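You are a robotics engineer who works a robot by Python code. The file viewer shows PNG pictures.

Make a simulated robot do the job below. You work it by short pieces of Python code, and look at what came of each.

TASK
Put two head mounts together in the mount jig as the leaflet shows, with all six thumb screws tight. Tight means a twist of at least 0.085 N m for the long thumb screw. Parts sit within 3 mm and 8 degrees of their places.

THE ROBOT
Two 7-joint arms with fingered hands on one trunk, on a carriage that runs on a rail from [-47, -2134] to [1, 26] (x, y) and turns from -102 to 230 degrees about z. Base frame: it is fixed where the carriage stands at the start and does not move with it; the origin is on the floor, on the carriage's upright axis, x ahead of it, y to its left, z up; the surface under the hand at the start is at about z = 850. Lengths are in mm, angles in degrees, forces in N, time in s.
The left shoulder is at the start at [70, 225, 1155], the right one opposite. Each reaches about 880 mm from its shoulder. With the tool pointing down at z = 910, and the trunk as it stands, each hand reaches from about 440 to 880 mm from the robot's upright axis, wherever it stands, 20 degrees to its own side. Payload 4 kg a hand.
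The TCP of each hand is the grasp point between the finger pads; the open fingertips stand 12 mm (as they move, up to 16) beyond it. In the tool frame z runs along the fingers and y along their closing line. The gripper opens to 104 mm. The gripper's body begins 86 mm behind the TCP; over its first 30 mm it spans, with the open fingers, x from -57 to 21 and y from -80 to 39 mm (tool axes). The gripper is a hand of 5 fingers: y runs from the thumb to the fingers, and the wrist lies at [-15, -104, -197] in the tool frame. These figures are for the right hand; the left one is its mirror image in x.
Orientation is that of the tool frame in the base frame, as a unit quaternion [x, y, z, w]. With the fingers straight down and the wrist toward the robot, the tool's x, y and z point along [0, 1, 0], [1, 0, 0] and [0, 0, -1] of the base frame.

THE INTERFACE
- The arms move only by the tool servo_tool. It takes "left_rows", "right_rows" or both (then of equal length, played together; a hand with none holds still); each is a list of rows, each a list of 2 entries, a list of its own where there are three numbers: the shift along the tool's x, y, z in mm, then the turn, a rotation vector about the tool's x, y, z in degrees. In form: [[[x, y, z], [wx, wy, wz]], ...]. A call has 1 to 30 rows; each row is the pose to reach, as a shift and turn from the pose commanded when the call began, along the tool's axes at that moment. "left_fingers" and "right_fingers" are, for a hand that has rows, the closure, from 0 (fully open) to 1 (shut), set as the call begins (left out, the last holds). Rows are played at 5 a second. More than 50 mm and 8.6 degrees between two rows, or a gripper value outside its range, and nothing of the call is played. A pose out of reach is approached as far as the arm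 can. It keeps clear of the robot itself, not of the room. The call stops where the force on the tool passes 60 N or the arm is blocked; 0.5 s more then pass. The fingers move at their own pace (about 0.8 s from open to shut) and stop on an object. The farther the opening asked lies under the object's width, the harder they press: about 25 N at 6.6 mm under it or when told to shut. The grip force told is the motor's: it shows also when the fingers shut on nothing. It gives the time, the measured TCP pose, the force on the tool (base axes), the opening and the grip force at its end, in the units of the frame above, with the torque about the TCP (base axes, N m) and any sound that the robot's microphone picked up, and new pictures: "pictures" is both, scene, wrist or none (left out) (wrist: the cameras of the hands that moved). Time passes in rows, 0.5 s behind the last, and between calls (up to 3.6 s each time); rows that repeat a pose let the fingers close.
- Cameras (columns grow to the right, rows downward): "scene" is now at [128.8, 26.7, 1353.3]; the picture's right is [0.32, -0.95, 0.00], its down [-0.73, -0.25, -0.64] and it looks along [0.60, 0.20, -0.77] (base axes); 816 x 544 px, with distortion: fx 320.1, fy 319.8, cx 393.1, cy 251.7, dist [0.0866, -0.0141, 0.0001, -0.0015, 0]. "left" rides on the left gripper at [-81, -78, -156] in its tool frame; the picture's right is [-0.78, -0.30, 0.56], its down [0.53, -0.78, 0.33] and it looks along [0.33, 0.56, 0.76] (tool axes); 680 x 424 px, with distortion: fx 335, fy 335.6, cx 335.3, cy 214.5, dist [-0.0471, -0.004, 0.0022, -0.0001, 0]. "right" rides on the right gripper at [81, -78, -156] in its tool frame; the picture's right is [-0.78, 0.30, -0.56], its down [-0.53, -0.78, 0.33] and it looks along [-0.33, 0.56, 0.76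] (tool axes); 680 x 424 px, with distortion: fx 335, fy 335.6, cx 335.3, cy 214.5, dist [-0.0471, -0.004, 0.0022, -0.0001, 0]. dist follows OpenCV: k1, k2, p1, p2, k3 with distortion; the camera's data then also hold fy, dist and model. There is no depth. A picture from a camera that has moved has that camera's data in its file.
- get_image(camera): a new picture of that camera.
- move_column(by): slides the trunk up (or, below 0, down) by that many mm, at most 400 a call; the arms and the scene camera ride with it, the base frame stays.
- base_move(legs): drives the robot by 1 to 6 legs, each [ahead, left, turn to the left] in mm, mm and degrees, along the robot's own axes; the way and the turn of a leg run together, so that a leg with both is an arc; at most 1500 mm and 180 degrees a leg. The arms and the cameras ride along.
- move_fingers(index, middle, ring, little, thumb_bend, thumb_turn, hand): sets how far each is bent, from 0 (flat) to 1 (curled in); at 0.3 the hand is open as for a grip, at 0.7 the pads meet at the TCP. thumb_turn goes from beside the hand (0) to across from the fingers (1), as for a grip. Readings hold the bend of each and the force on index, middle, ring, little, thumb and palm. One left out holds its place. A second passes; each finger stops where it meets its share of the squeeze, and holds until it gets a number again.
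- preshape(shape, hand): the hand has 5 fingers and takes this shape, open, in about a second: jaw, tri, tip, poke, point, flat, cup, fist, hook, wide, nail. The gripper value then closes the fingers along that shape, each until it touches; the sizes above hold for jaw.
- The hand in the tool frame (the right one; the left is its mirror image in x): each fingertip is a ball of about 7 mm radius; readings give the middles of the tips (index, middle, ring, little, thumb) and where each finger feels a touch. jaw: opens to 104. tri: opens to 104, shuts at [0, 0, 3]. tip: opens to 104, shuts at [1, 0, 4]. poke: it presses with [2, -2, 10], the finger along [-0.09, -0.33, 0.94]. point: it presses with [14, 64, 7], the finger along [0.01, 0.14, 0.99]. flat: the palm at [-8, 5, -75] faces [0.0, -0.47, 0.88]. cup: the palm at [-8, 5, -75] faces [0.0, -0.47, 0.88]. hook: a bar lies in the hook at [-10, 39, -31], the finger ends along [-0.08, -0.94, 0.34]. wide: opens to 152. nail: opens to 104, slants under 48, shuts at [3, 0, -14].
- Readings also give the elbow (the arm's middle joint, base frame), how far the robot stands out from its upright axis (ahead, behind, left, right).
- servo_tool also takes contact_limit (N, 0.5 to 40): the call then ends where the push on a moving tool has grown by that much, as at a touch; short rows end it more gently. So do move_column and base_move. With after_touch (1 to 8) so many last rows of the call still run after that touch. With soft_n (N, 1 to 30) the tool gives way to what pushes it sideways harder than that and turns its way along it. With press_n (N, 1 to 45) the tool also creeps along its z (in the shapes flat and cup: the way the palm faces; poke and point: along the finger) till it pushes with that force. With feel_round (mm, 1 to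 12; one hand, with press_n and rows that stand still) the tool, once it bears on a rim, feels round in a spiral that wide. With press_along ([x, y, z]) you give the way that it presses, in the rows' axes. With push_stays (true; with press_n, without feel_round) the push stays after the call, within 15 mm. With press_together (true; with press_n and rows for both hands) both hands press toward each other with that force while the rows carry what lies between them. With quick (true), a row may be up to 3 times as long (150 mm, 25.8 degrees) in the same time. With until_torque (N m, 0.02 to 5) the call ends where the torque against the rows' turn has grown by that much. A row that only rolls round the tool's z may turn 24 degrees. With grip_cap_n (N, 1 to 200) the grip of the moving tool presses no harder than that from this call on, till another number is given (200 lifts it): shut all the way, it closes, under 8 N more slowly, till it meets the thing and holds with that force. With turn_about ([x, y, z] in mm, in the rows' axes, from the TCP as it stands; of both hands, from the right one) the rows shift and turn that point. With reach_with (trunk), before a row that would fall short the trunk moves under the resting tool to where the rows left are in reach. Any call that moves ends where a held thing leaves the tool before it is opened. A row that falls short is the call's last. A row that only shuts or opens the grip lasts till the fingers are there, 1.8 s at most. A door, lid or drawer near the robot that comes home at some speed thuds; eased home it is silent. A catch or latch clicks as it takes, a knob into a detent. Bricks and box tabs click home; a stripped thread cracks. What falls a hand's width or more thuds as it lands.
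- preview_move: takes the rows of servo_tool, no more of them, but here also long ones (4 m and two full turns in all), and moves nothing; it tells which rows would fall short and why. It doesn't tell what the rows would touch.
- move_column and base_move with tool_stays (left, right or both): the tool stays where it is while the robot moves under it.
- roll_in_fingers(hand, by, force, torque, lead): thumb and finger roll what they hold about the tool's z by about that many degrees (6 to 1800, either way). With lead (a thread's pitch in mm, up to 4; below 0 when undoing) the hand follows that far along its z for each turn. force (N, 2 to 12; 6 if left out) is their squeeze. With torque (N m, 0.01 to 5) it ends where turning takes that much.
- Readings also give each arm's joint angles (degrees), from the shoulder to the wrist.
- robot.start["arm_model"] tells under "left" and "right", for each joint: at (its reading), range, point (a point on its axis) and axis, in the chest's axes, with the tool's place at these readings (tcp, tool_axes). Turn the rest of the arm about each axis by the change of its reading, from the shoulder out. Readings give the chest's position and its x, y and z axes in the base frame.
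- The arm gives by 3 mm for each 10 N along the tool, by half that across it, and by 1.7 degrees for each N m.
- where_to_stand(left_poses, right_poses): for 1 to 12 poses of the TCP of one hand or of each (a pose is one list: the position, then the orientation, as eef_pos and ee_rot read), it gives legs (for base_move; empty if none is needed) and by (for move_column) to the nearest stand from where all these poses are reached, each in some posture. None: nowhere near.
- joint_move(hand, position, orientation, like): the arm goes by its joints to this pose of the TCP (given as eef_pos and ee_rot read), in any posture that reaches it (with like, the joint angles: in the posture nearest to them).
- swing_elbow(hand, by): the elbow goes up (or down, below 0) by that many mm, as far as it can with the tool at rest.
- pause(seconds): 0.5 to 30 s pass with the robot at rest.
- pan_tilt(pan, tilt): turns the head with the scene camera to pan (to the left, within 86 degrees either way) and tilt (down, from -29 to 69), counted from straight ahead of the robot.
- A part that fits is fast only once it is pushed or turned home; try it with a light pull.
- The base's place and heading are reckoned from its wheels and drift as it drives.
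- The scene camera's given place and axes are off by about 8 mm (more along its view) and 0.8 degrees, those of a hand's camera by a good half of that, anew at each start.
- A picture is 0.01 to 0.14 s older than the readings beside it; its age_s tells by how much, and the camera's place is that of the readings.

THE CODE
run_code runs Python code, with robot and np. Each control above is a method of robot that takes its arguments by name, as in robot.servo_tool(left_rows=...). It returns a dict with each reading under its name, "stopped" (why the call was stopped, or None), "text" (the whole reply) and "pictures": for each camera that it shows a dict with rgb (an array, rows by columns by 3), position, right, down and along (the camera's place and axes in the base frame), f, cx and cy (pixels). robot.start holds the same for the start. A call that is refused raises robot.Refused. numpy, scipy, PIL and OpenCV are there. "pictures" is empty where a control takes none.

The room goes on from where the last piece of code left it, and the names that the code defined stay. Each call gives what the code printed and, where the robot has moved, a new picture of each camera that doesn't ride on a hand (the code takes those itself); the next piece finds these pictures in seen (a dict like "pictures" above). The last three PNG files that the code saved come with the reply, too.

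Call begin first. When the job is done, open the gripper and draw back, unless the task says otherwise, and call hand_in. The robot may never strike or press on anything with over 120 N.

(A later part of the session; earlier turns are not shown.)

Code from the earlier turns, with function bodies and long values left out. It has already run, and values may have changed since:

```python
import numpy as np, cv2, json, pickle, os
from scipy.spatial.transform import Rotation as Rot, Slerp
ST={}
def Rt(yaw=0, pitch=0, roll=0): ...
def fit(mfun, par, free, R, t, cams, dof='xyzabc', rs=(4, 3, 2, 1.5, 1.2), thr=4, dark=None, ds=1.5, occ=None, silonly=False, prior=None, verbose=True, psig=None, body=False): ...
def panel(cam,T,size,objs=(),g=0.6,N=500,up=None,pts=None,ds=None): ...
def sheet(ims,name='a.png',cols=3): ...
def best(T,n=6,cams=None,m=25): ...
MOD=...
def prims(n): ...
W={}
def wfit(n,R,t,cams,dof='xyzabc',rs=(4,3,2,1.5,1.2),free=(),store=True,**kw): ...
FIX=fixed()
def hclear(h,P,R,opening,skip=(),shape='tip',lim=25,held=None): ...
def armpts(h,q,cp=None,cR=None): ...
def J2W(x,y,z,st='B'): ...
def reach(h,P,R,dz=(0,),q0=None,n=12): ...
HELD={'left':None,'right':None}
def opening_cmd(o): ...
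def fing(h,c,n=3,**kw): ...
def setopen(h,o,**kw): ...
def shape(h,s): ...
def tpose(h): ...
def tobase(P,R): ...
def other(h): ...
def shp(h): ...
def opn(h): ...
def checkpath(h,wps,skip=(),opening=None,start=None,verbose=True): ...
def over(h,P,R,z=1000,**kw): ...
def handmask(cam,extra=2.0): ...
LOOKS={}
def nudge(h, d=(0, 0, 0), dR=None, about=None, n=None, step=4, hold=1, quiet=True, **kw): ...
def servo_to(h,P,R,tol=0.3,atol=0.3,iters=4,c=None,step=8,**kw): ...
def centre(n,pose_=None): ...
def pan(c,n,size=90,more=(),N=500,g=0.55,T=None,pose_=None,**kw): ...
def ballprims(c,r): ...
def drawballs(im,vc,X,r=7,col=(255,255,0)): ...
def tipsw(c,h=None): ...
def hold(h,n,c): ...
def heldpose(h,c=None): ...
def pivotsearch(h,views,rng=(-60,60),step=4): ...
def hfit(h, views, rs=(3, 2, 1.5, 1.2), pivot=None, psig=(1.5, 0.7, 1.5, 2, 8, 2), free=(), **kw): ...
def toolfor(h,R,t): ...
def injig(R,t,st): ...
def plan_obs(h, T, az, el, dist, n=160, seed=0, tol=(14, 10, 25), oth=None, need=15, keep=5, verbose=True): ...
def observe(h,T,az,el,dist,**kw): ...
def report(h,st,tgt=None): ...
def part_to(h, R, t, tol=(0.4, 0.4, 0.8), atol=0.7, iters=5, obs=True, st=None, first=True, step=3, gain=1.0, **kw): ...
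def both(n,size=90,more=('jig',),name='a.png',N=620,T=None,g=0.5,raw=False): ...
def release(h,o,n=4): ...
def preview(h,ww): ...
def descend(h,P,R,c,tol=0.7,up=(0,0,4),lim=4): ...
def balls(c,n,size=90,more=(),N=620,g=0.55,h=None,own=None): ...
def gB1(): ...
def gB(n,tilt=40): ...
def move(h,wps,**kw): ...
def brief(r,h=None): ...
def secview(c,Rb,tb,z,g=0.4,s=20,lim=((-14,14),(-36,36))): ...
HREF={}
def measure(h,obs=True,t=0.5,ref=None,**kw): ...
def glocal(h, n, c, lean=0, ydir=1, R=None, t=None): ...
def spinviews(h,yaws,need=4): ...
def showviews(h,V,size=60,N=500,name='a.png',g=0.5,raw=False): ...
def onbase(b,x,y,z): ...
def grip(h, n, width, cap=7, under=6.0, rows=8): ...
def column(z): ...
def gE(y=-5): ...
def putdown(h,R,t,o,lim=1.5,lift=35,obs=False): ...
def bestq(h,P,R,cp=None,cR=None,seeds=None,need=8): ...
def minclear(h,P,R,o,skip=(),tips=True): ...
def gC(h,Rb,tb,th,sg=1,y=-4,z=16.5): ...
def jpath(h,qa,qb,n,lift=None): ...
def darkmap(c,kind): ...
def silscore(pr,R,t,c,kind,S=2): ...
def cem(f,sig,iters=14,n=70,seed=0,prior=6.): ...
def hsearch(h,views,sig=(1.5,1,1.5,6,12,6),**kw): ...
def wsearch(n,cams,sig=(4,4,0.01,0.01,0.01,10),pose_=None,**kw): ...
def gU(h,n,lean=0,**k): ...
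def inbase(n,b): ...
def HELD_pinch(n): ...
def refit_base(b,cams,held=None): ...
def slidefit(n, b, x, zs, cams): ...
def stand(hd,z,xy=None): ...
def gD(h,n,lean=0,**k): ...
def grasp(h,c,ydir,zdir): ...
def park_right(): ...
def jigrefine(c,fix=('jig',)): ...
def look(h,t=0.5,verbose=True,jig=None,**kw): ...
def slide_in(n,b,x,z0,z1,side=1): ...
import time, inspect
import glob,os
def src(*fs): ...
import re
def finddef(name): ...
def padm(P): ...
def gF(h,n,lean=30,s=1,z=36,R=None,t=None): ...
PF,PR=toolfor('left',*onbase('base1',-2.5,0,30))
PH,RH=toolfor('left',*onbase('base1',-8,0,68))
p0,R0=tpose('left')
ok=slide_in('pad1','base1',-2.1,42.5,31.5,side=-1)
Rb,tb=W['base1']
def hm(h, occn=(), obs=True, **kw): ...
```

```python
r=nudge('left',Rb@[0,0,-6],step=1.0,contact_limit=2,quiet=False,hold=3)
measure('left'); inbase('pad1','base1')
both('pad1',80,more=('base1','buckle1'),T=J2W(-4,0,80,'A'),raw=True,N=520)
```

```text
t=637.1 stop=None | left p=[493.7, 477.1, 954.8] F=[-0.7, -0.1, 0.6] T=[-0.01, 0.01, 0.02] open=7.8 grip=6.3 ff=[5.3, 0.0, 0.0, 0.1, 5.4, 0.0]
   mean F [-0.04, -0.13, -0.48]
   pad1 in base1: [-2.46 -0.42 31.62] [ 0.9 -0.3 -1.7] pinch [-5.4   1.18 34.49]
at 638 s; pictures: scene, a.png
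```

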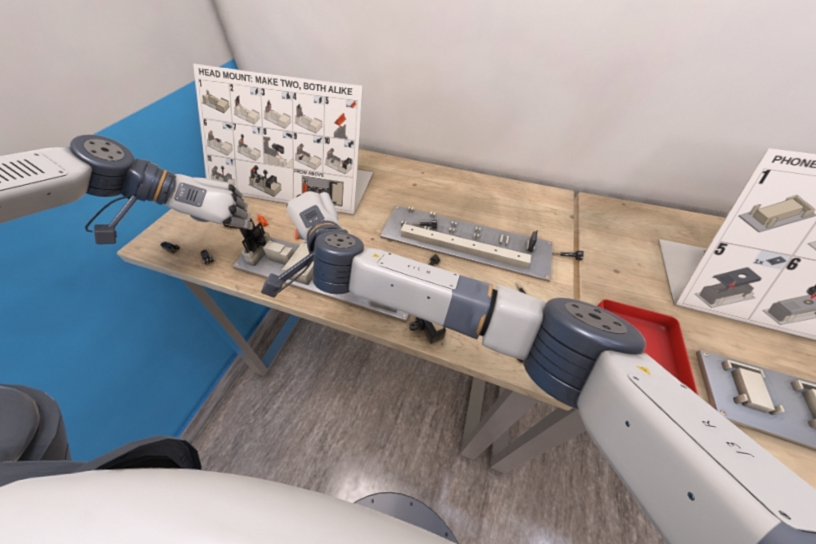

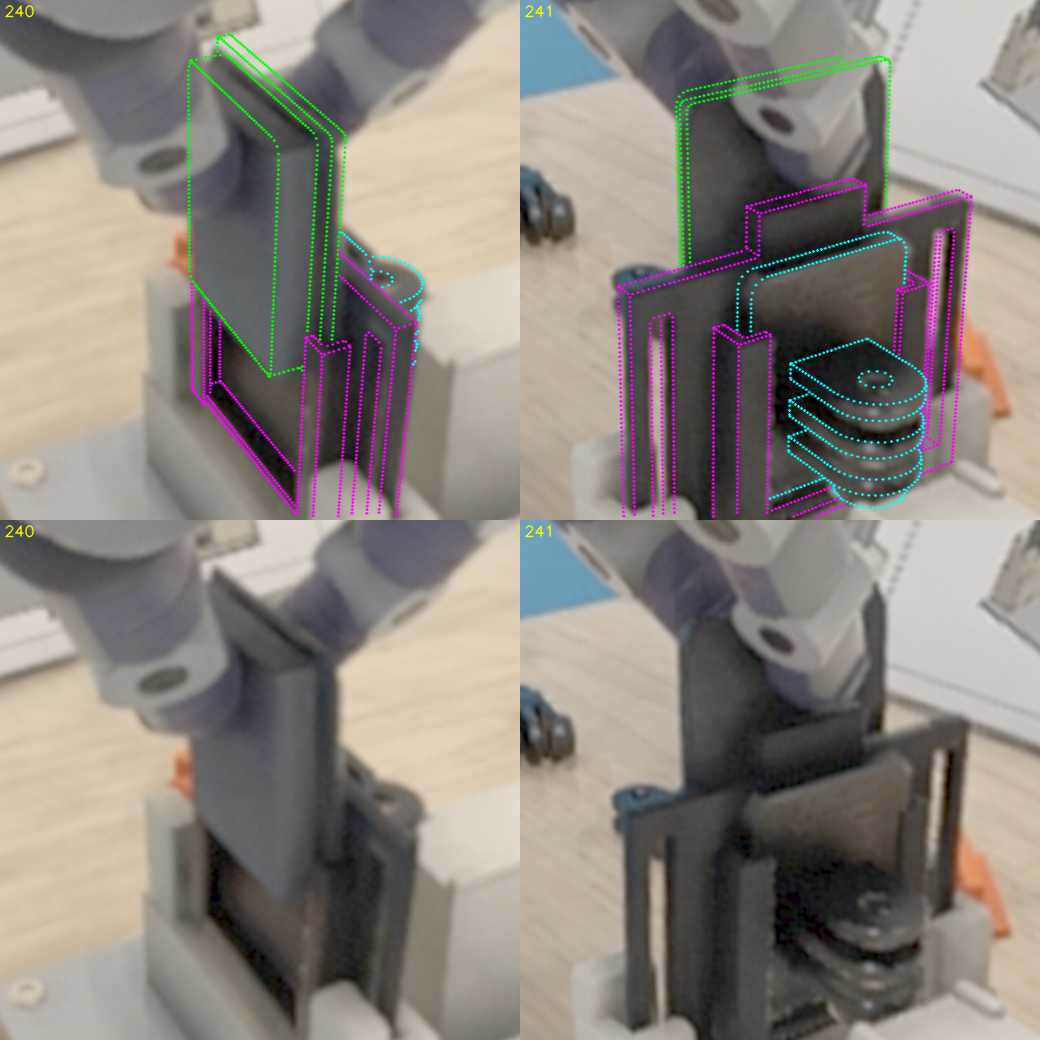

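```python
r=release('left',16,4); print([l for l in r['text'].split('\n') if 'sound' in l or 'heard' in l])
nudge('left',[0,0,18],step=6)
cl=look('left'); cr=look('right')
slidefit('pad1','base1',-2.4,np.arange(4,33,2.),[cl,cr])
measure.c,measure.co=cl,cr
both('pad1',80,more=('base1','buckle1'),T=J2W(-4,0,70,'A'),raw=True,N=520)
```

```text
t=639.2 stop=None | left p=[493.7, 477.1, 954.9] F=[0.1, 0.4, -0.3] T=[0.0, -0.03, 0.0] open=16.0 grip=0.1 ff=[0.1, 0.0, 0.1, 0.0, 0.0, 0.0]
   mean F [0.15, 0.03, -0.07]
[]
loc 242 left n 427 d [-0.26  1.75 -0.2   0.04 -0.06  0.03] sd 0.13 tcp [495.77 475.55 972.17]
loc 243 right n 328 d [ 0.89  0.15  0.2  -0.02  0.09  0.06] sd 0.18 tcp [525.25 335.04 974.5 ]
score 0.34
   pad1 in base1: [-2.63 -0.03  6.56] [-0.1  0.3  0.3] pinch None
at 641 s; pictures: scene, a.png
```

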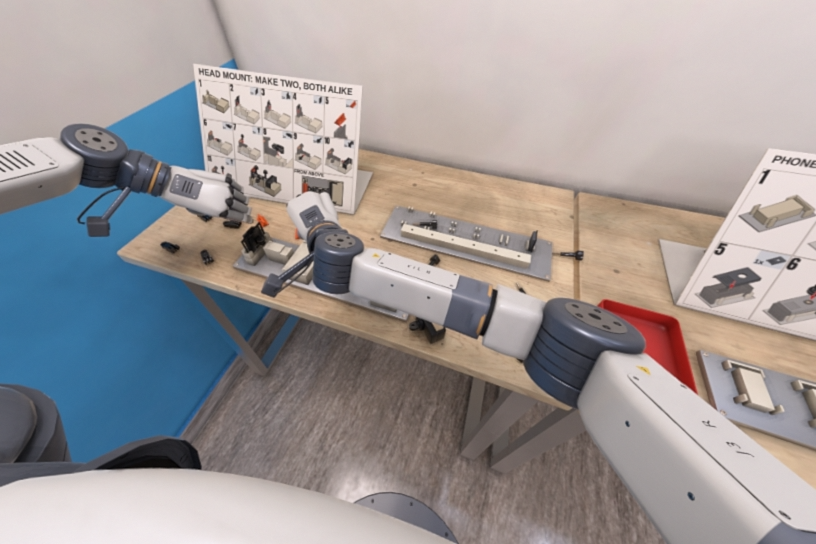

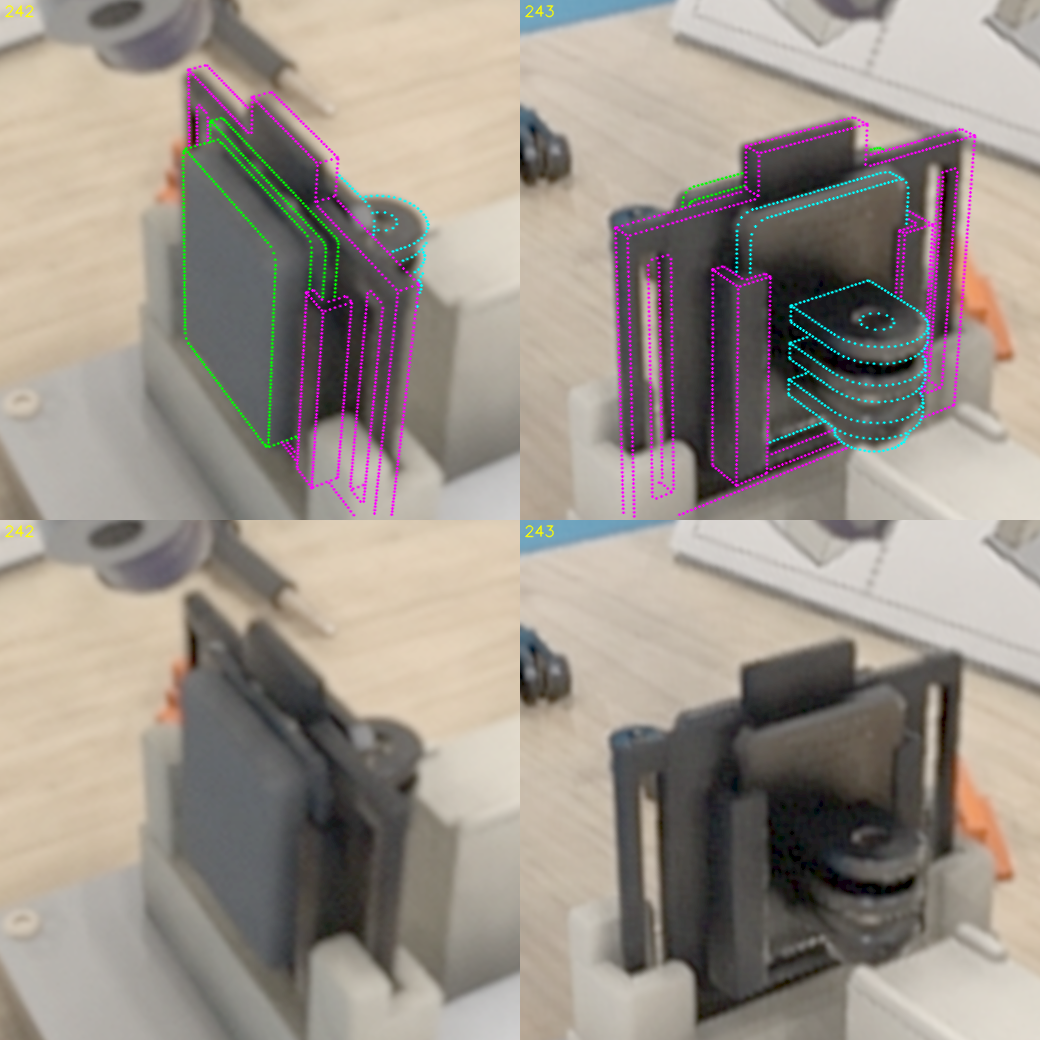

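```python
for p in prims('latch1'): print(p.tag,p.V.min(0).round(1),p.V.max(0).round(1))
for n in ('latch1','latch2'):
    print(n,W[n][1].round(1),Rot.from_matrix(W[n][0]).as_euler('xyz',degrees=True).round(1))
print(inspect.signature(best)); print(finddef('best'))
ims=[]
for n in ('latch1','latch2'):
    cs=best(centre(n),4)
    ims+=[panel(c,centre(n),55,g=0.7,N=400) for c in cs]
sheet(ims,'a.png',4)
print([f for f in os.listdir('/workdir/runs/start0') if not f.startswith('lib')][:60])
```

```text
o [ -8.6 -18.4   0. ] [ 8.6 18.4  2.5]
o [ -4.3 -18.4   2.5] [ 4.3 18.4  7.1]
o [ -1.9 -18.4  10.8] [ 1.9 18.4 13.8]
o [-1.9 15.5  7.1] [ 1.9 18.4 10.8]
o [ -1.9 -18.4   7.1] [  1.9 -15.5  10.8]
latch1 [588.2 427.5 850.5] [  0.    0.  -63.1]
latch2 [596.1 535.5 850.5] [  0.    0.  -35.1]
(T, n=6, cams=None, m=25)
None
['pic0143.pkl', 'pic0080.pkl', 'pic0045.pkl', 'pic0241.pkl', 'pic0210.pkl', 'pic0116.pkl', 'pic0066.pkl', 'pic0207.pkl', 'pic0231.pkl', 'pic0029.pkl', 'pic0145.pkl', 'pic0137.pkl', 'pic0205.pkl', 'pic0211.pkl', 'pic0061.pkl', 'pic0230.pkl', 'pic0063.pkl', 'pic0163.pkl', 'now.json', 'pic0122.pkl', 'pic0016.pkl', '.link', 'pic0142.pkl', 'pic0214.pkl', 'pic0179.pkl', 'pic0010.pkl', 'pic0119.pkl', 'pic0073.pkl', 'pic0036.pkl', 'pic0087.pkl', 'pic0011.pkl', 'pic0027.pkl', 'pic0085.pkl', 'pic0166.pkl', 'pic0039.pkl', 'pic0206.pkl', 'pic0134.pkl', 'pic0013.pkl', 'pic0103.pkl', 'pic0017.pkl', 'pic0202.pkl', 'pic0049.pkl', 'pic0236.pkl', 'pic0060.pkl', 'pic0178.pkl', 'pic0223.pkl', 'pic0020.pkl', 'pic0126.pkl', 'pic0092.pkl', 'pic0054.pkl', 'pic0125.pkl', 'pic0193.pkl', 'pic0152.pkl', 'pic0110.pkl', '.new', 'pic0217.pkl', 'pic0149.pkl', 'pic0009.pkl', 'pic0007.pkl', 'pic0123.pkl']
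at 641 s; pictures: a.png
```

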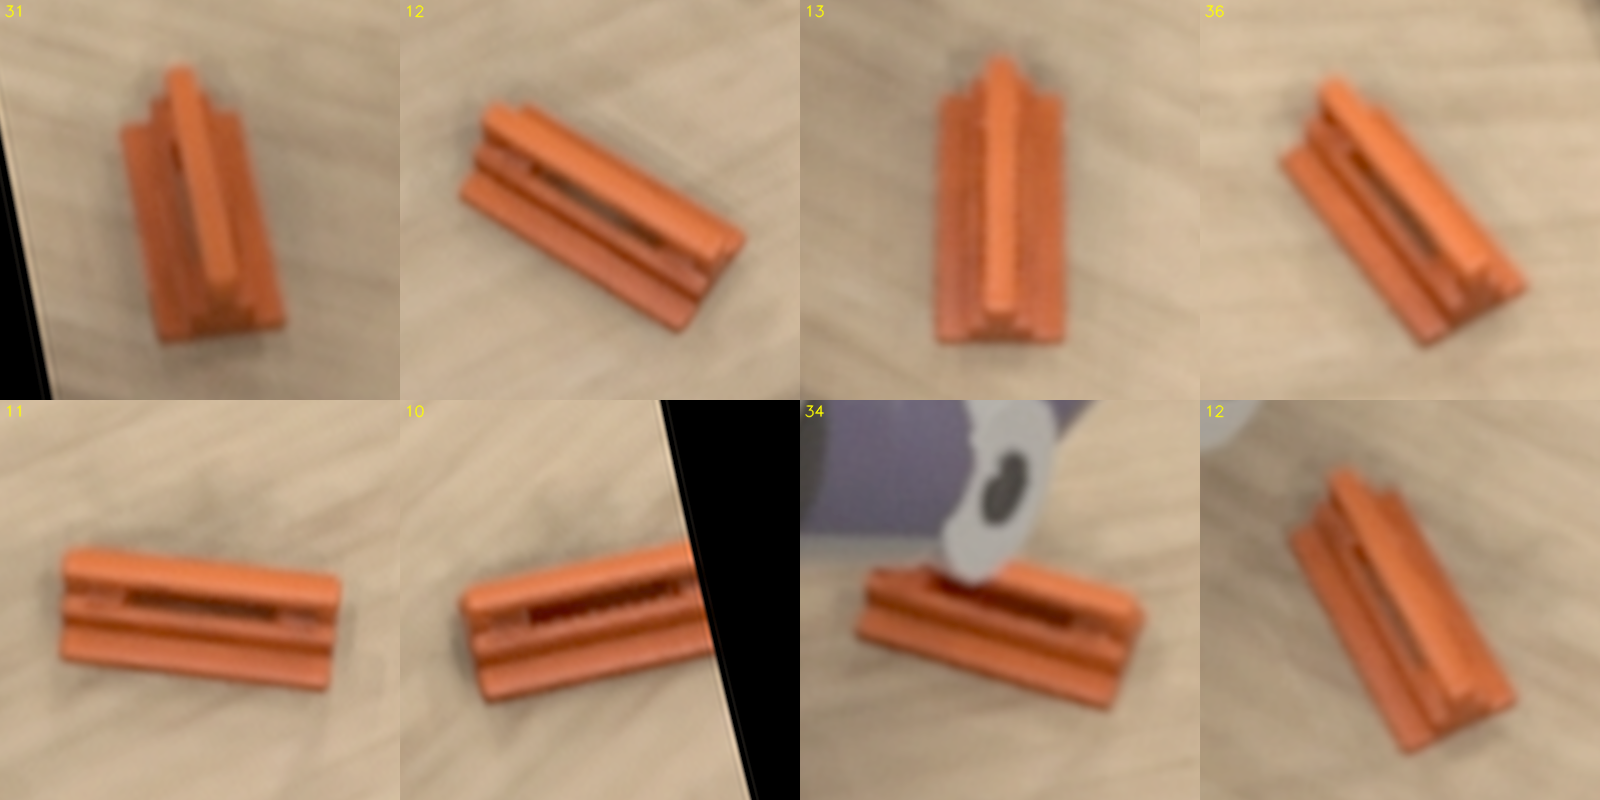

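```python
def gL(h,n,lean=20,z=12.0,R=None,t=None):
    Rb,tb=W[n] if R is None else (R,t); a=np.radians(lean)
    return grasp(h,tb+Rb@np.array([0,0,z],float),Rb[:,0],Rb@[0,np.sin(a),-np.cos(a)])
for lean in (0,15,25):
    print(lean)
    for n in ('latch1','latch2'):
        P,R=gL('left',n,lean); print('  ',n,bestq('left',P,R)[:2],hclear('left',P,R,20,skip=(n,))[:3])
    for b in ('base1','base2'):
        R_,t_=onbase(b,0,0,50); P,R=gL('left','latch1',lean,R=R_,t=t_); print('  ',b,bestq('left',P,R)[:2],hclear('left',P,R,14)[:2])
print(ST['left_joint angles'])
GP,GR=gL('left','latch2',20); p0,R0=tpose('left')
checkpath('left',[(p0+[0,10,25],R0),(GP+[0,0,110],GR),(GP+[0,0,45],GR),(GP,GR)],skip=('latch2',))
```

```text
0
   latch1 [(55, [67, 58, -85, 57, -53, 59, 99]), (46, [50, 54, -52, 57, 105, -69, -76])] [(3.6, 'thumb', 'table'), (4.6, 'index', 'table'), (18.1, 'index2', 'table')]
   latch2 [(46, [47, 57, -45, 48, 102, -60, -63]), (46, [48, 58, -48, 48, 104, -59, -63])] [(3.6, 'thumb', 'table'), (4.6, 'index', 'table'), (18.1, 'index2', 'table')]
   base1 [(31, [90, 69, -108, 68, 133, -79, -102]), (29, [68, 69, -75, 68, 121, -86, -97])] [(5.8, 'thumb', 'base1'), (6.3, 'index', 'base1')]
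   base2 [(47, [69, 64, -78, 97, 112, -67, -67]), (47, [70, 64, -80, 97, -67, 67, 113])] [(5.8, 'thumb', 'base2'), (6.3, 'index', 'base2')]
15
   latch1 [(62, [42, 62, -52, 74, 102, -50, -76]), (62, [42, 62, -51, 74, 102, -51, -75])] [(3.0, 'thumb', 'table'), (4.6, 'index', 'table'), (17.4, 'index2', 'table')]
   latch2 [(66, [42, 66, -53, 68, 96, -40, -54]), (66, [43, 66, -54, 68, 96, -40, -54])] [(3.0, 'thumb', 'table'), (4.6, 'index', 'table'), (17.4, 'index2', 'table')]
   base1 [(41, [43, 76, -48, 80, 118, -74, -103]), (40, [61, 79, -72, 80, 124, -70, -106])] [(5.8, 'thumb', 'base1'), (6.3, 'index', 'base1')]
   base2 [(36, [67, 71, -79, 108, 106, -52, -71]), (36, [50, 69, -58, 108, 101, -58, -69])] [(5.8, 'thumb', 'base2'), (6.3, 'index', 'base2')]
25
   latch1 [(62, [41, 67, -57, 82, 101, -36, -76]), (62, [38, 67, -53, 82, 99, -37, -75])] [(2.9, 'thumb', 'table'), (4.7, 'index', 'table'), (12.1, 'thumb3', 'jig')]
   latch2 [(68, [44, 70, -62, 76, 82, -28, -41]), (68, [43, 70, -60, 76, 82, -28, -41])] [(2.9, 'thumb', 'table'), (4.7, 'index', 'table'), (16.4, 'index2', 'table')]
   base1 [(44, [11, 74, -12, 87, -67, 71, 73]), (39, [33, 82, -44, 87, 125, -62, -113])] [(5.8, 'thumb', 'base1'), (6.3, 'index', 'base1')]
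   base2 [(30, [64, 76, -80, 114, 101, -41, -73]), (30, [48, 74, -61, 114, 97, -46, -72])] [(5.8, 'thumb', 'base2'), (6.3, 'index', 'base2')]
[61.3, 87.1, -78.0, 84.6, 144.3, -57.7, -125.5]
  path: near [(2.9, 'thumb', 'table'), (4.7, 'index', 'table')] margin 20 q [46, 69, -63, 72, 93, -32, -49]
at 641 s; pictures: none, as the robot has not moved
```

```python
setopen('left',20)
move('left',[(p0+[0,10,25],R0),(GP+[0,0,120],GR),(GP+[0,0,50],GR)])
c1=look('left')
move('left',[(GP+[0,0,22],GR)],step=8)
c2=look('left')
wfit('latch2',*W['latch2'],[c1,c2],dof='xyc',psig=[2,2,0.5,1,3,3])
sheet([pan(c1,'latch2',70,more=(),N=560),balls(c2,'latch2',70,N=560)],'a.png',2)
```

```text
path: near [] margin 20 q [54, 73, -66, 77, 92, -36, -45] 
loc 244 left n 446 d [-0.38  0.33 -0.48  0.01 -0.03 -0.04] sd 0.08 tcp [593.13 536.65 916.53]
  path: near [] margin 67 q [58, 72, -77, 75, 97, -30, -47] 
loc 245 left n 322 d [ 1.33  0.25 -0.68  0.04  0.04 -0.  ] sd 0.1 tcp [596.86 533.64 889.04]
latch2 fit n=497 good=0.17 rms=0.19 t=[595.44 535.42 850.54] eul=[  0.   0. -35.] sd=[0.11 0.12 0.44]
at 648 s; pictures: scene, a.png
```

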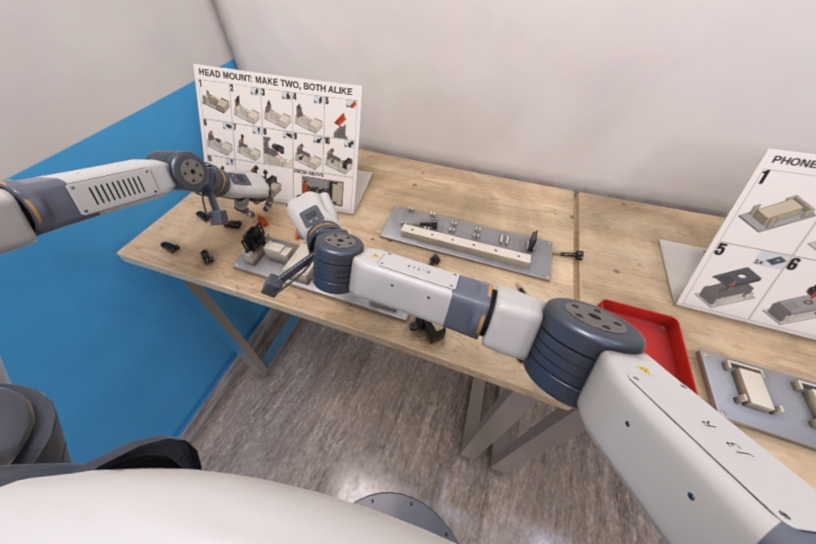

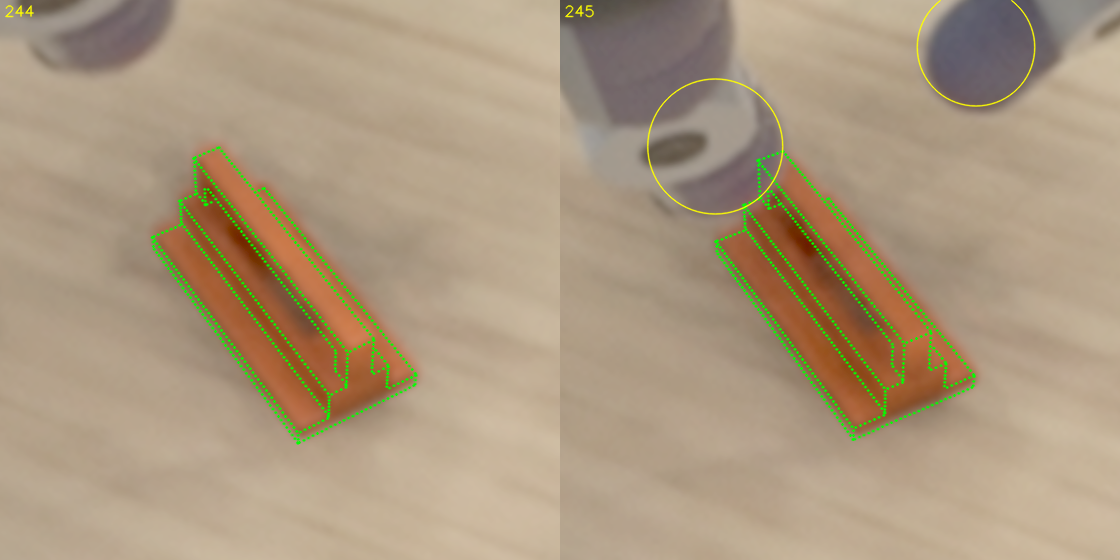

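```python
GP,GR=gL('left','latch2',20,z=12.0)
setopen('left',14)
c=descend('left',GP,GR,c2,tol=0.8)
Rn,tn=W['latch2']; print('tips in latch',[(Rn.T@(x-tn)).round(1) for x in tipsw(c)])
sheet([balls(c,'latch2',70,N=560)],'b.png',1)
c=grip('left','latch2',5.0,cap=6)
r=nudge('left',[0,0,10],step=2.5,quiet=False,contact_limit=4)
measure('left',obs=False,ref=False,verbose=True)
both('latch2',70,more=(),raw=True,N=560)
```

```text
servo 246 n 223 err [-1.31  1.04 -3.47] 0.28
   servo 247 n 197 err [ 0.36 -0.69 -0.39] 0.29
   servo 248 n 183 err [0.05 0.28 0.65] 0.34
tips in latch [array([15.1,  0.4, 10.7]), array([-14.8,   1.1,  12.6])]
t=656.5 stop=None | left p=[594.5, 534.6, 865.5] F=[0.7, -0.2, 2.4] T=[-0.02, 0.02, 0.0] open=2.2 grip=5.7 ff=[6.1, 0.0, 0.1, 0.0, 5.2, 0.1]
   mean F [0.1, 0.08, 1.48]
   tips [-0.9, 5.8, 3.9] [0.4, -9.6, 2.0] ['left_touch: [[-2.1, 1.1, 5.6], -, -, -, [-0.9, -4.3, 3.4]]']
t=657.8 stop=None | left p=[594.5, 532.6, 876.2] F=[-0.3, 0.8, -0.3] T=[0.0, 0.02, 0.02] open=2.3 grip=6.4 ff=[5.1, 0.0, 0.0, 0.1, 5.0, 0.0]
hfit latch2 good 0.05 pinch in part [ 0.4   0.29 12.98] change rot [-0.4  2.8  0.1] pos [-0.31  0.1   0.05] sd [0.52 0.5  1.18 1.77 4.48 1.86] {}
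at 658 s; pictures: scene, b.png, a.png
```

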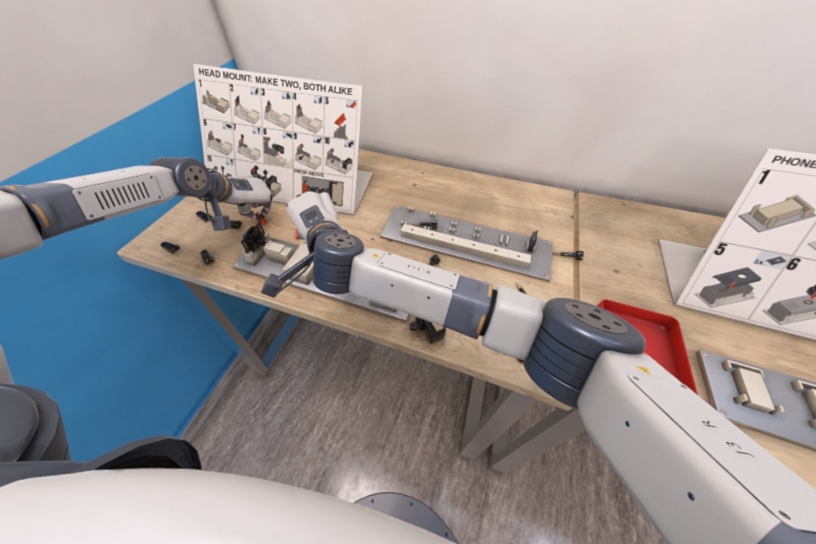

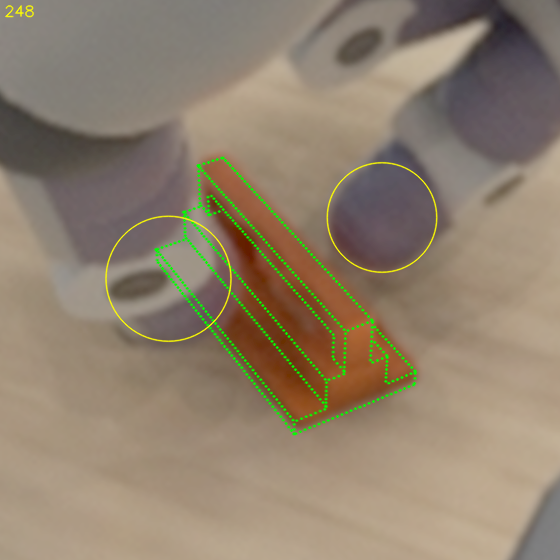

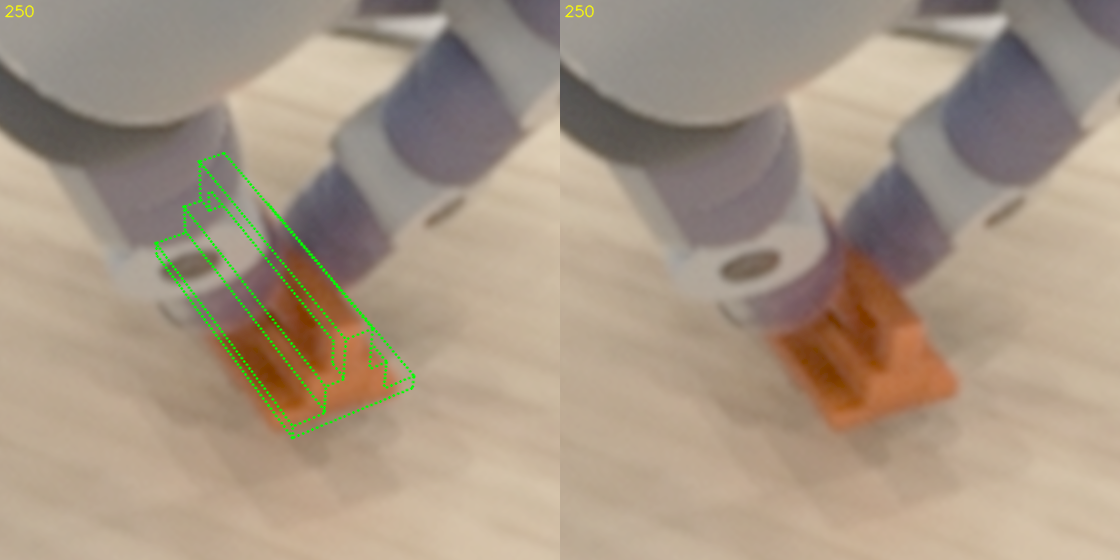

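```python
print(finddef('search')); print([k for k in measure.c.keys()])
n,Rh,th=HELD['left']; HELD['left']=(n,Rh,th+[0,-1.7,0])
nudge('left',[0,0,30],step=8)
PH,RH=toolfor('left',*onbase('base1',0,0,72))
p0,R0=tpose('left')
move('left',[(p0+[-5,0,75],R0),(PH+[0,0,25],RH),(PH,RH)],step=25)
measure('left',verbose=True); inbase('latch2','base1')
both('latch2',70,more=('base1','buckle1','pad1'),raw=True,N=520)
```

```text
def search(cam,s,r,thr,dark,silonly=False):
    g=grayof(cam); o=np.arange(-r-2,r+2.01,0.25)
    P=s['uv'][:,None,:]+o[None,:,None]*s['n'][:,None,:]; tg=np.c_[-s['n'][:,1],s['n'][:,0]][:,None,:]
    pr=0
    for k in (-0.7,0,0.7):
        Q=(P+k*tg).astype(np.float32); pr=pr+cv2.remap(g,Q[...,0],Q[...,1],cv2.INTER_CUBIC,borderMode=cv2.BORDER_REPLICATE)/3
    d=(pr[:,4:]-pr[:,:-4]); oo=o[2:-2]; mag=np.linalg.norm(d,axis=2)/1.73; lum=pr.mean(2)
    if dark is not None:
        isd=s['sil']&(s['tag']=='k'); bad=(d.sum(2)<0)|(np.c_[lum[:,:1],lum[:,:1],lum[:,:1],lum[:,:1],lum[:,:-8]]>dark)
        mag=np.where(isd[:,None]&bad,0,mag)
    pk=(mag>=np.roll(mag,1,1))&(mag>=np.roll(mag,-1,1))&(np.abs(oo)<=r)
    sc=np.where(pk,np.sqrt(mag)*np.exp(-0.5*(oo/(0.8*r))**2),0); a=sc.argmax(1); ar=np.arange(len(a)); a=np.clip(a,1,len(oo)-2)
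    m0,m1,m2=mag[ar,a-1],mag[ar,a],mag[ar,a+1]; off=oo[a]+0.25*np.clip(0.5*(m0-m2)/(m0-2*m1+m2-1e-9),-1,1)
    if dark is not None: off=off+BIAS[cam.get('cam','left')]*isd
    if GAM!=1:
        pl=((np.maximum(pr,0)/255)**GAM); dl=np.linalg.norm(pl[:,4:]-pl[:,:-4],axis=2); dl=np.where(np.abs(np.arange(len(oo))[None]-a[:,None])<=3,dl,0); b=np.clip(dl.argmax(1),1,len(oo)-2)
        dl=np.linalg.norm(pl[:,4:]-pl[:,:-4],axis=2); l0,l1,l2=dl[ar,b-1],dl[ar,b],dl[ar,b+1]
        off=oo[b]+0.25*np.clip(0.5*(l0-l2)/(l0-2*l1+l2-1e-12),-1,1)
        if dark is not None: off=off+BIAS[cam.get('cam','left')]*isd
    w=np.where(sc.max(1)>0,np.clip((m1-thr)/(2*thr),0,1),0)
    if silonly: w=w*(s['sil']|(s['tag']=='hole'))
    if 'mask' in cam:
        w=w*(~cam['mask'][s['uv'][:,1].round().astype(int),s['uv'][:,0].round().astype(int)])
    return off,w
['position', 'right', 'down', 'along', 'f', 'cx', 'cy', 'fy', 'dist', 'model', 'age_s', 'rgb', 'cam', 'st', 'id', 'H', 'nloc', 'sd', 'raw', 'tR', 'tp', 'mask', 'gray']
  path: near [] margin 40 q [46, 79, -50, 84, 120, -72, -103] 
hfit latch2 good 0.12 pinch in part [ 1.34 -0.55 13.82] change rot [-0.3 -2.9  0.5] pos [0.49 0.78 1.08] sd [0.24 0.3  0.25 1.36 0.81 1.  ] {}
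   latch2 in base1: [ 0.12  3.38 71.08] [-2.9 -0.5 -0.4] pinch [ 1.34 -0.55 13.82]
at 664 s; pictures: scene, a.png
```

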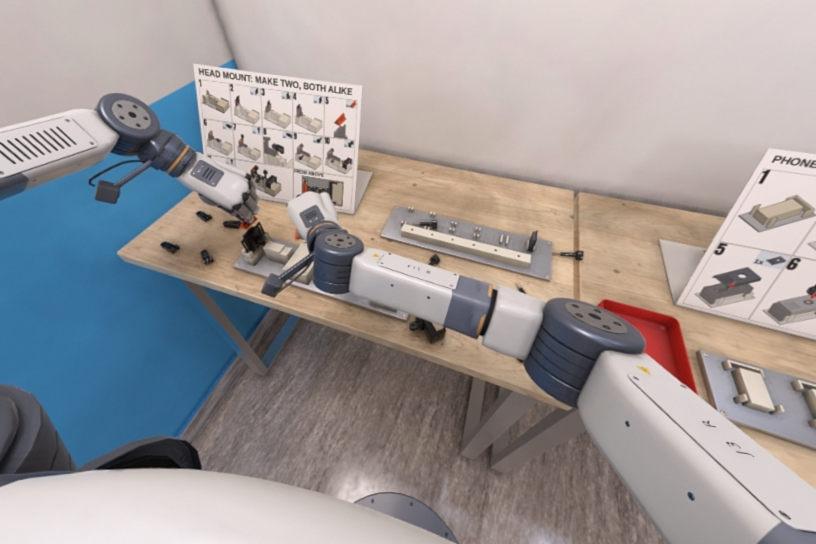

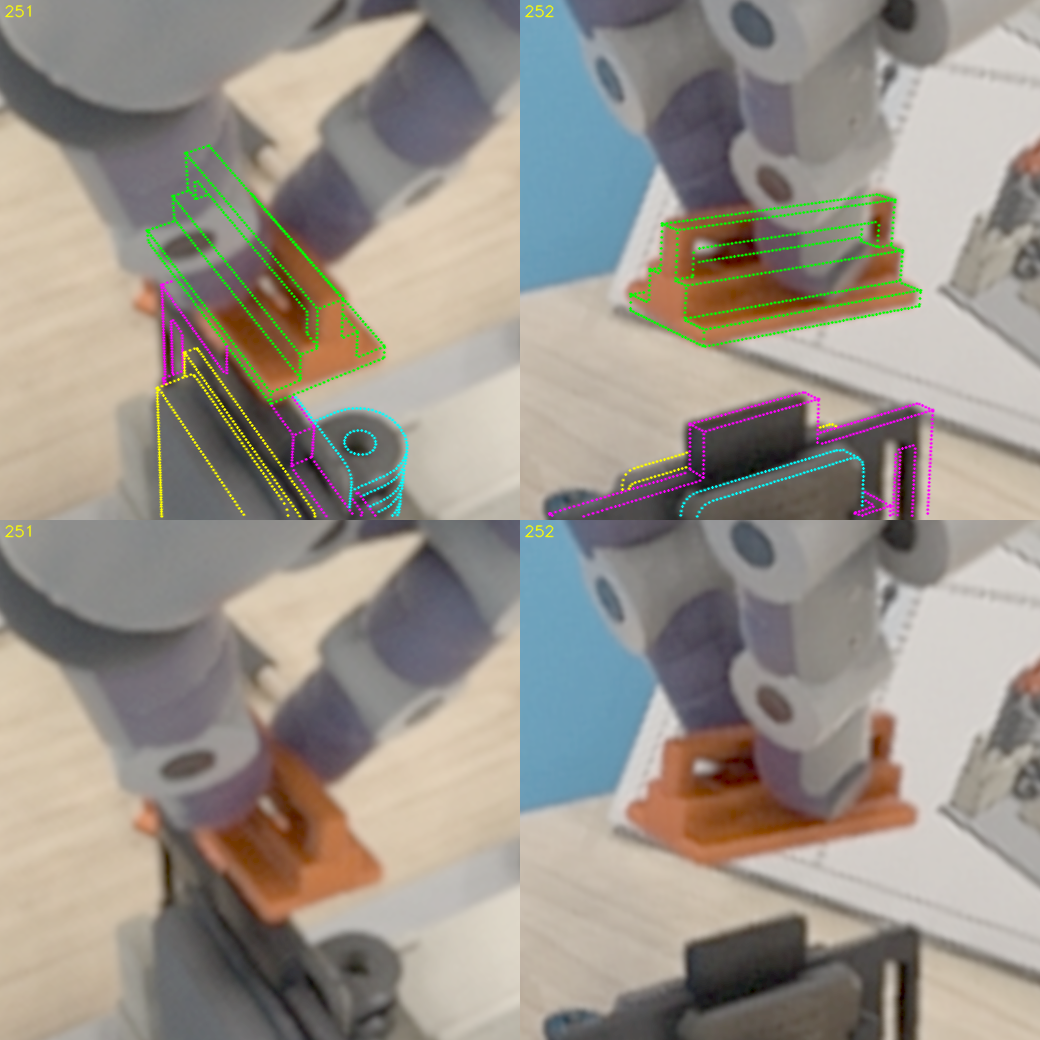

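```python
L=[LOOKS[i] for i in (242,243)]
occ=[(prims('pad1'),*W['pad1']),(prims('buckle1'),*W['buckle1']),FIX['jig']]
f,Pb=MOD['base']
Q,R,t=fit(f,Pb,['t','tw','TH','W','H'],*W['base1'],L+[measure.co],rs=(2.5,2,1.5,1.2),psig=[0.6,0.6,0.1,0.5,1.5,0.7],occ=occ,dark=90,silonly=True,prior={'t':0.5})
print(injig(R,t,'A'))
old=dict(Pb); oldW=W['base1']; Pb.update(Q); W['base1']=(R,t)
T=onbase('base1',0,0,50)[1]
sheet([pan(c,'base1',70,more=(),N=520,T=T) for c in L+[measure.co]]+[panel(c,T,70,g=0.5,N=520) for c in L+[measure.co]],'a.png',3)
```

```text
fit n=1209 good=0.32 rms=0.16 t=[496.14 470.35 886.15] eul=[  0.5   0.5 -91.3] sd=[0.17 0.16 0.09 0.22 0.26 0.13]
   t=3.42(0.16) tw=9.92(0.18) TH=57.06(0.16) W=31.89(0.10) H=49.77(0.20)
(array([-0.04,  0.61, 35.61]), array([ 0.52,  0.5 , -0.03]))
at 664 s; pictures: a.png
```

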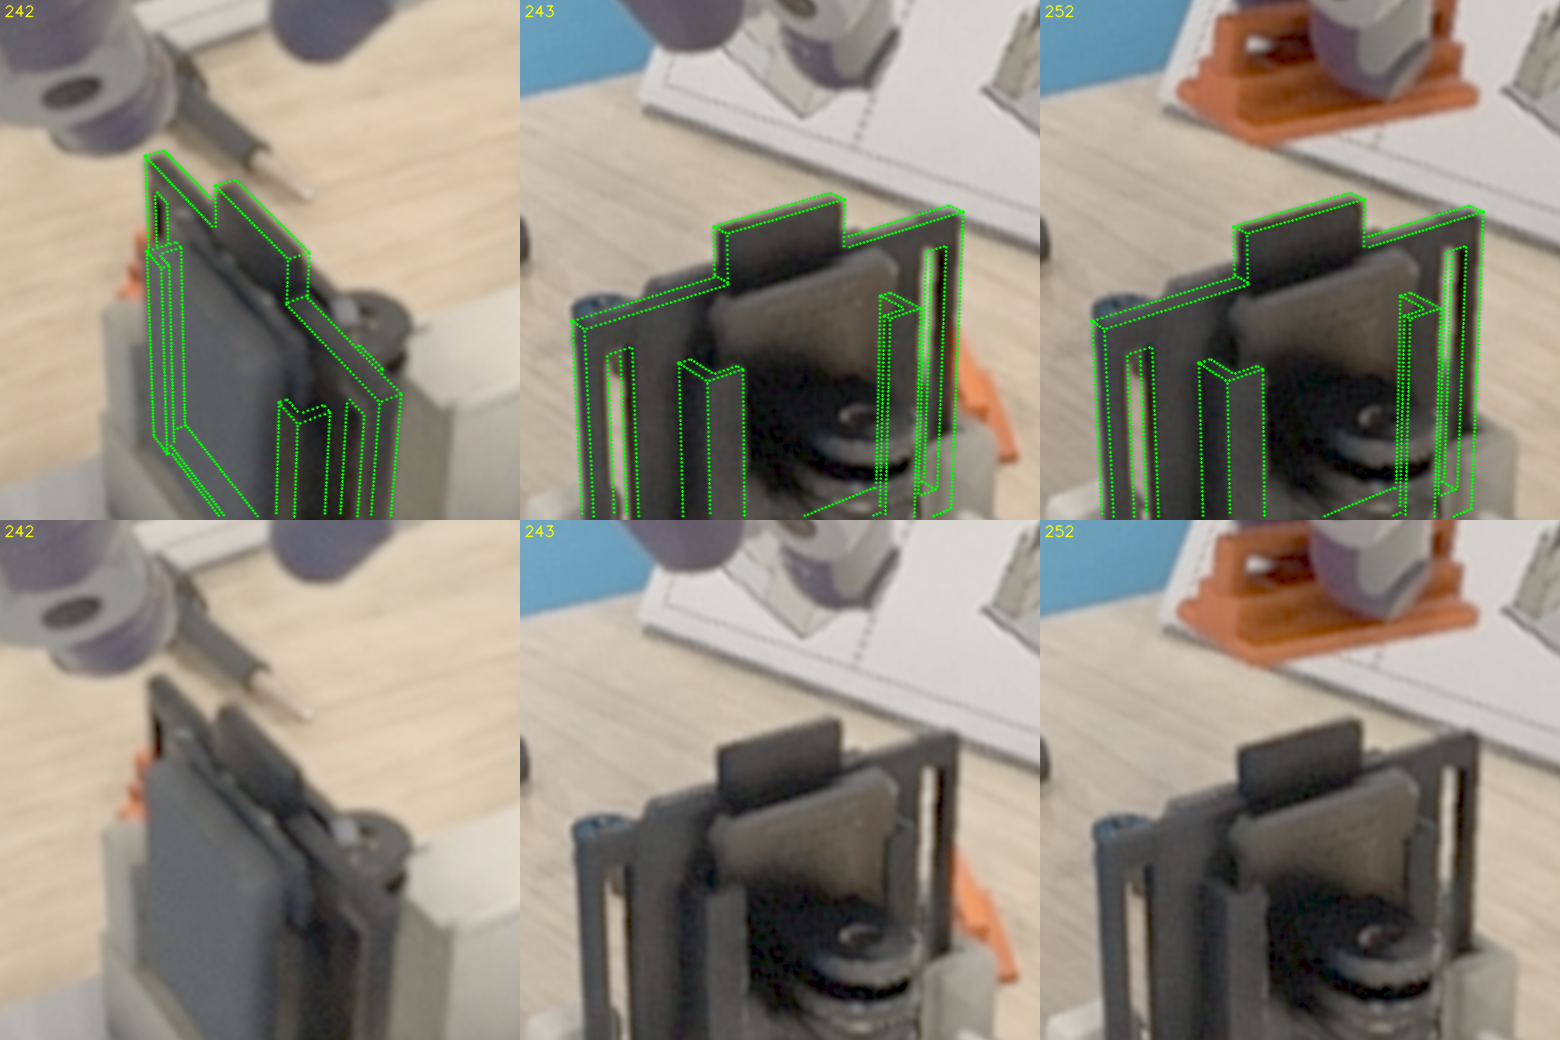

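```python
def follow(b,oldW,names):
    R0,t0=oldW; R1,t1=W[b]; Q=R1@R0.T
    for n in names: R,t=W[n]; W[n]=(Q@R,t1+Q@(t-t0))
follow('base1',oldW,['pad1','buckle1'])
Pb.update(t=3.5,tw=10,TH=57,W=32,H=50)
ok=part_to('left',*onbase('base1',0,0,59),tol=(0.35,0.4,1.0),atol=1.2,iters=6,contact_limit=2,step=2); inbase('latch2','base1')
both('latch2',60,more=('base1',),raw=True,N=520)
```

```text
part err (jig axes) [ -1.96  -3.99 -12.11] 3.66
   part err (jig axes) [-1.44  0.77  0.63] 0.85
   part err (jig axes) [ 0.84  0.09 -0.65] 1.25
   part err (jig axes) [-0.75 -0.31 -0.09] 0.5
   part err (jig axes) [0.5  0.97 0.9 ] 0.65
   part err (jig axes) [-0.36 -0.52 -0.13] 0.37
   part err (jig axes) [-0.57 -0.61 -0.09] 0.34
   latch2 in base1: [ 0.57  0.61 59.09] [0.3 0.  0.1] pinch [ 0.69 -0.19 13.35]
at 673 s; pictures: scene, a.png
```

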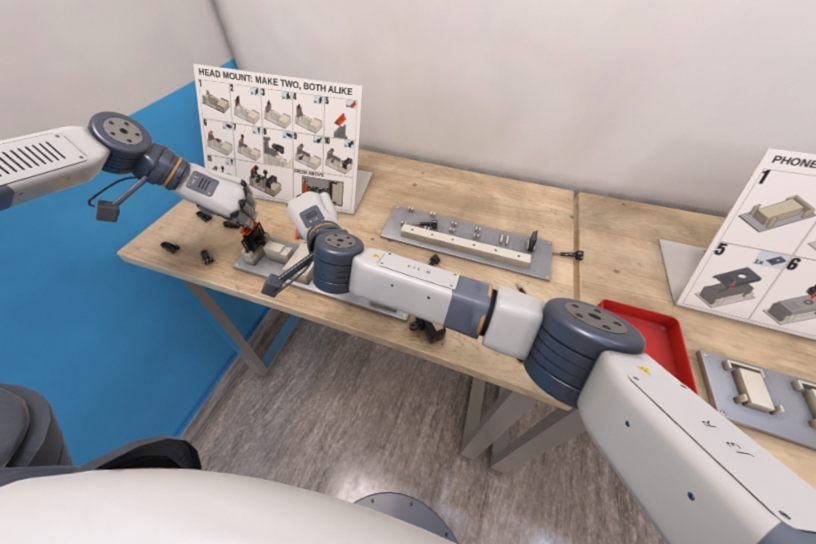

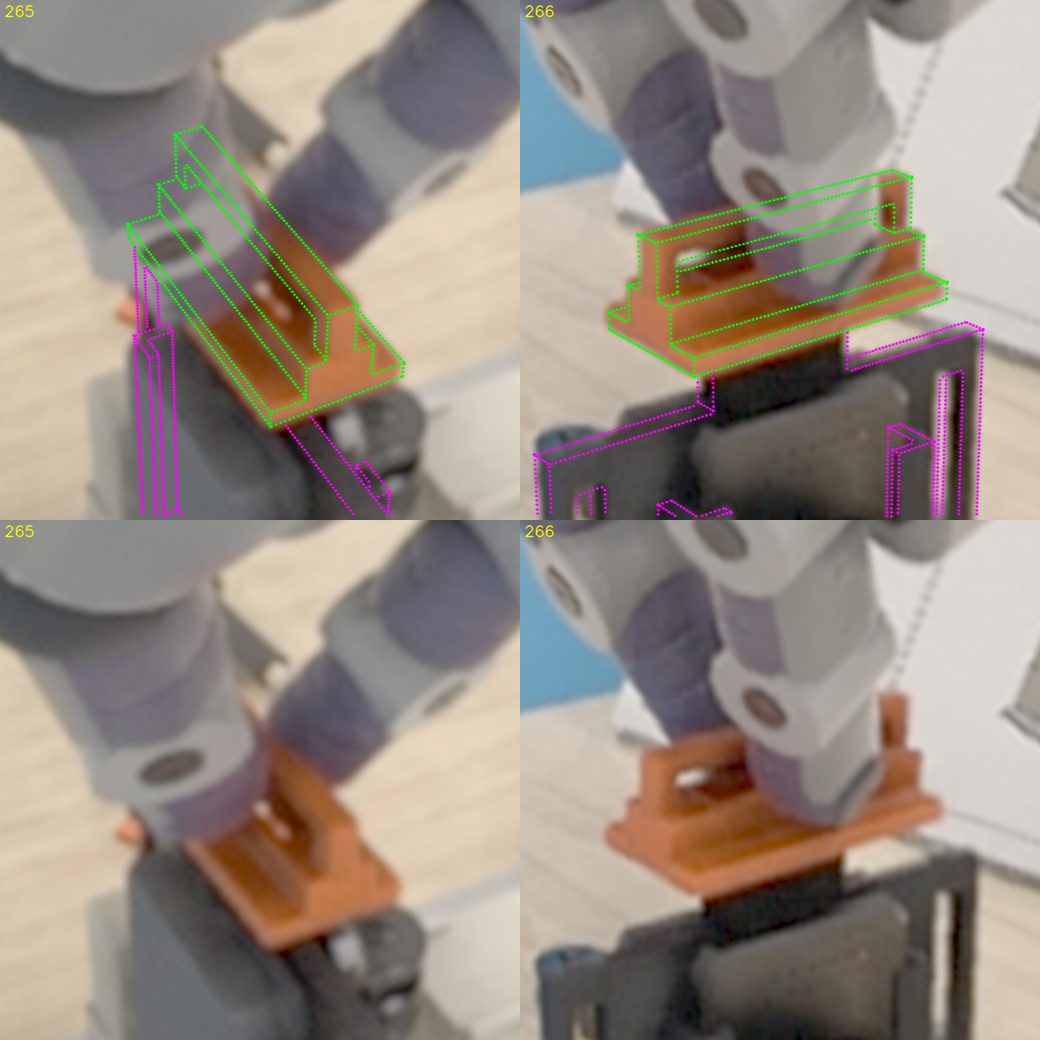

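```python
def snd(r): 
    s=[l for l in r['text'].split('\n') if re.search('sound|heard|click|thud|crack',l)]
    if s: print('   SOUND',s)
d=onbase('base1',0,0,56)[1]-W['latch2'][1]
r=nudge('left',d,step=0.8,contact_limit=2,quiet=False,hold=3); snd(r)
measure('left'); inbase('latch2','base1')
if not r['stopped']:
    d=onbase('base1',0,0,52)[1]-W['latch2'][1]
    r=nudge('left',d,step=0.8,contact_limit=2.5,quiet=False,hold=3); snd(r)
    measure('left'); inbase('latch2','base1')
both('latch2',60,more=('base1',),raw=True,N=520)
```

```text
t=674.4 stop=None | left p=[493.8, 470.5, 960.9] F=[0.3, -0.5, -0.3] T=[0.03, -0.01, 0.04] open=0.9 grip=2.5 ff=[2.6, 0.1, 0.1, 0.0, 2.6, 0.1]
   mean F [-0.07, -0.07, 0.19]
   latch2 in base1: [-0.77 -1.05 57.37] [0.5 0.6 0.1] pinch [ 0.44  0.01 13.27]
t=677.1 stop=None | left p=[493.7, 469.7, 952.5] F=[-0.4, -0.5, 0.4] T=[0.03, -0.03, 0.0] open=0.9 grip=3.0 ff=[2.7, 0.1, 0.1, 0.1, 2.5, 0.0]
   mean F [0.06, 0.06, -0.26]
   latch2 in base1: [-0.15  0.6  51.26] [-0.4  1.3 -0.1] pinch [ 0.41 -0.24 13.26]
at 678 s; pictures: scene, a.png
```

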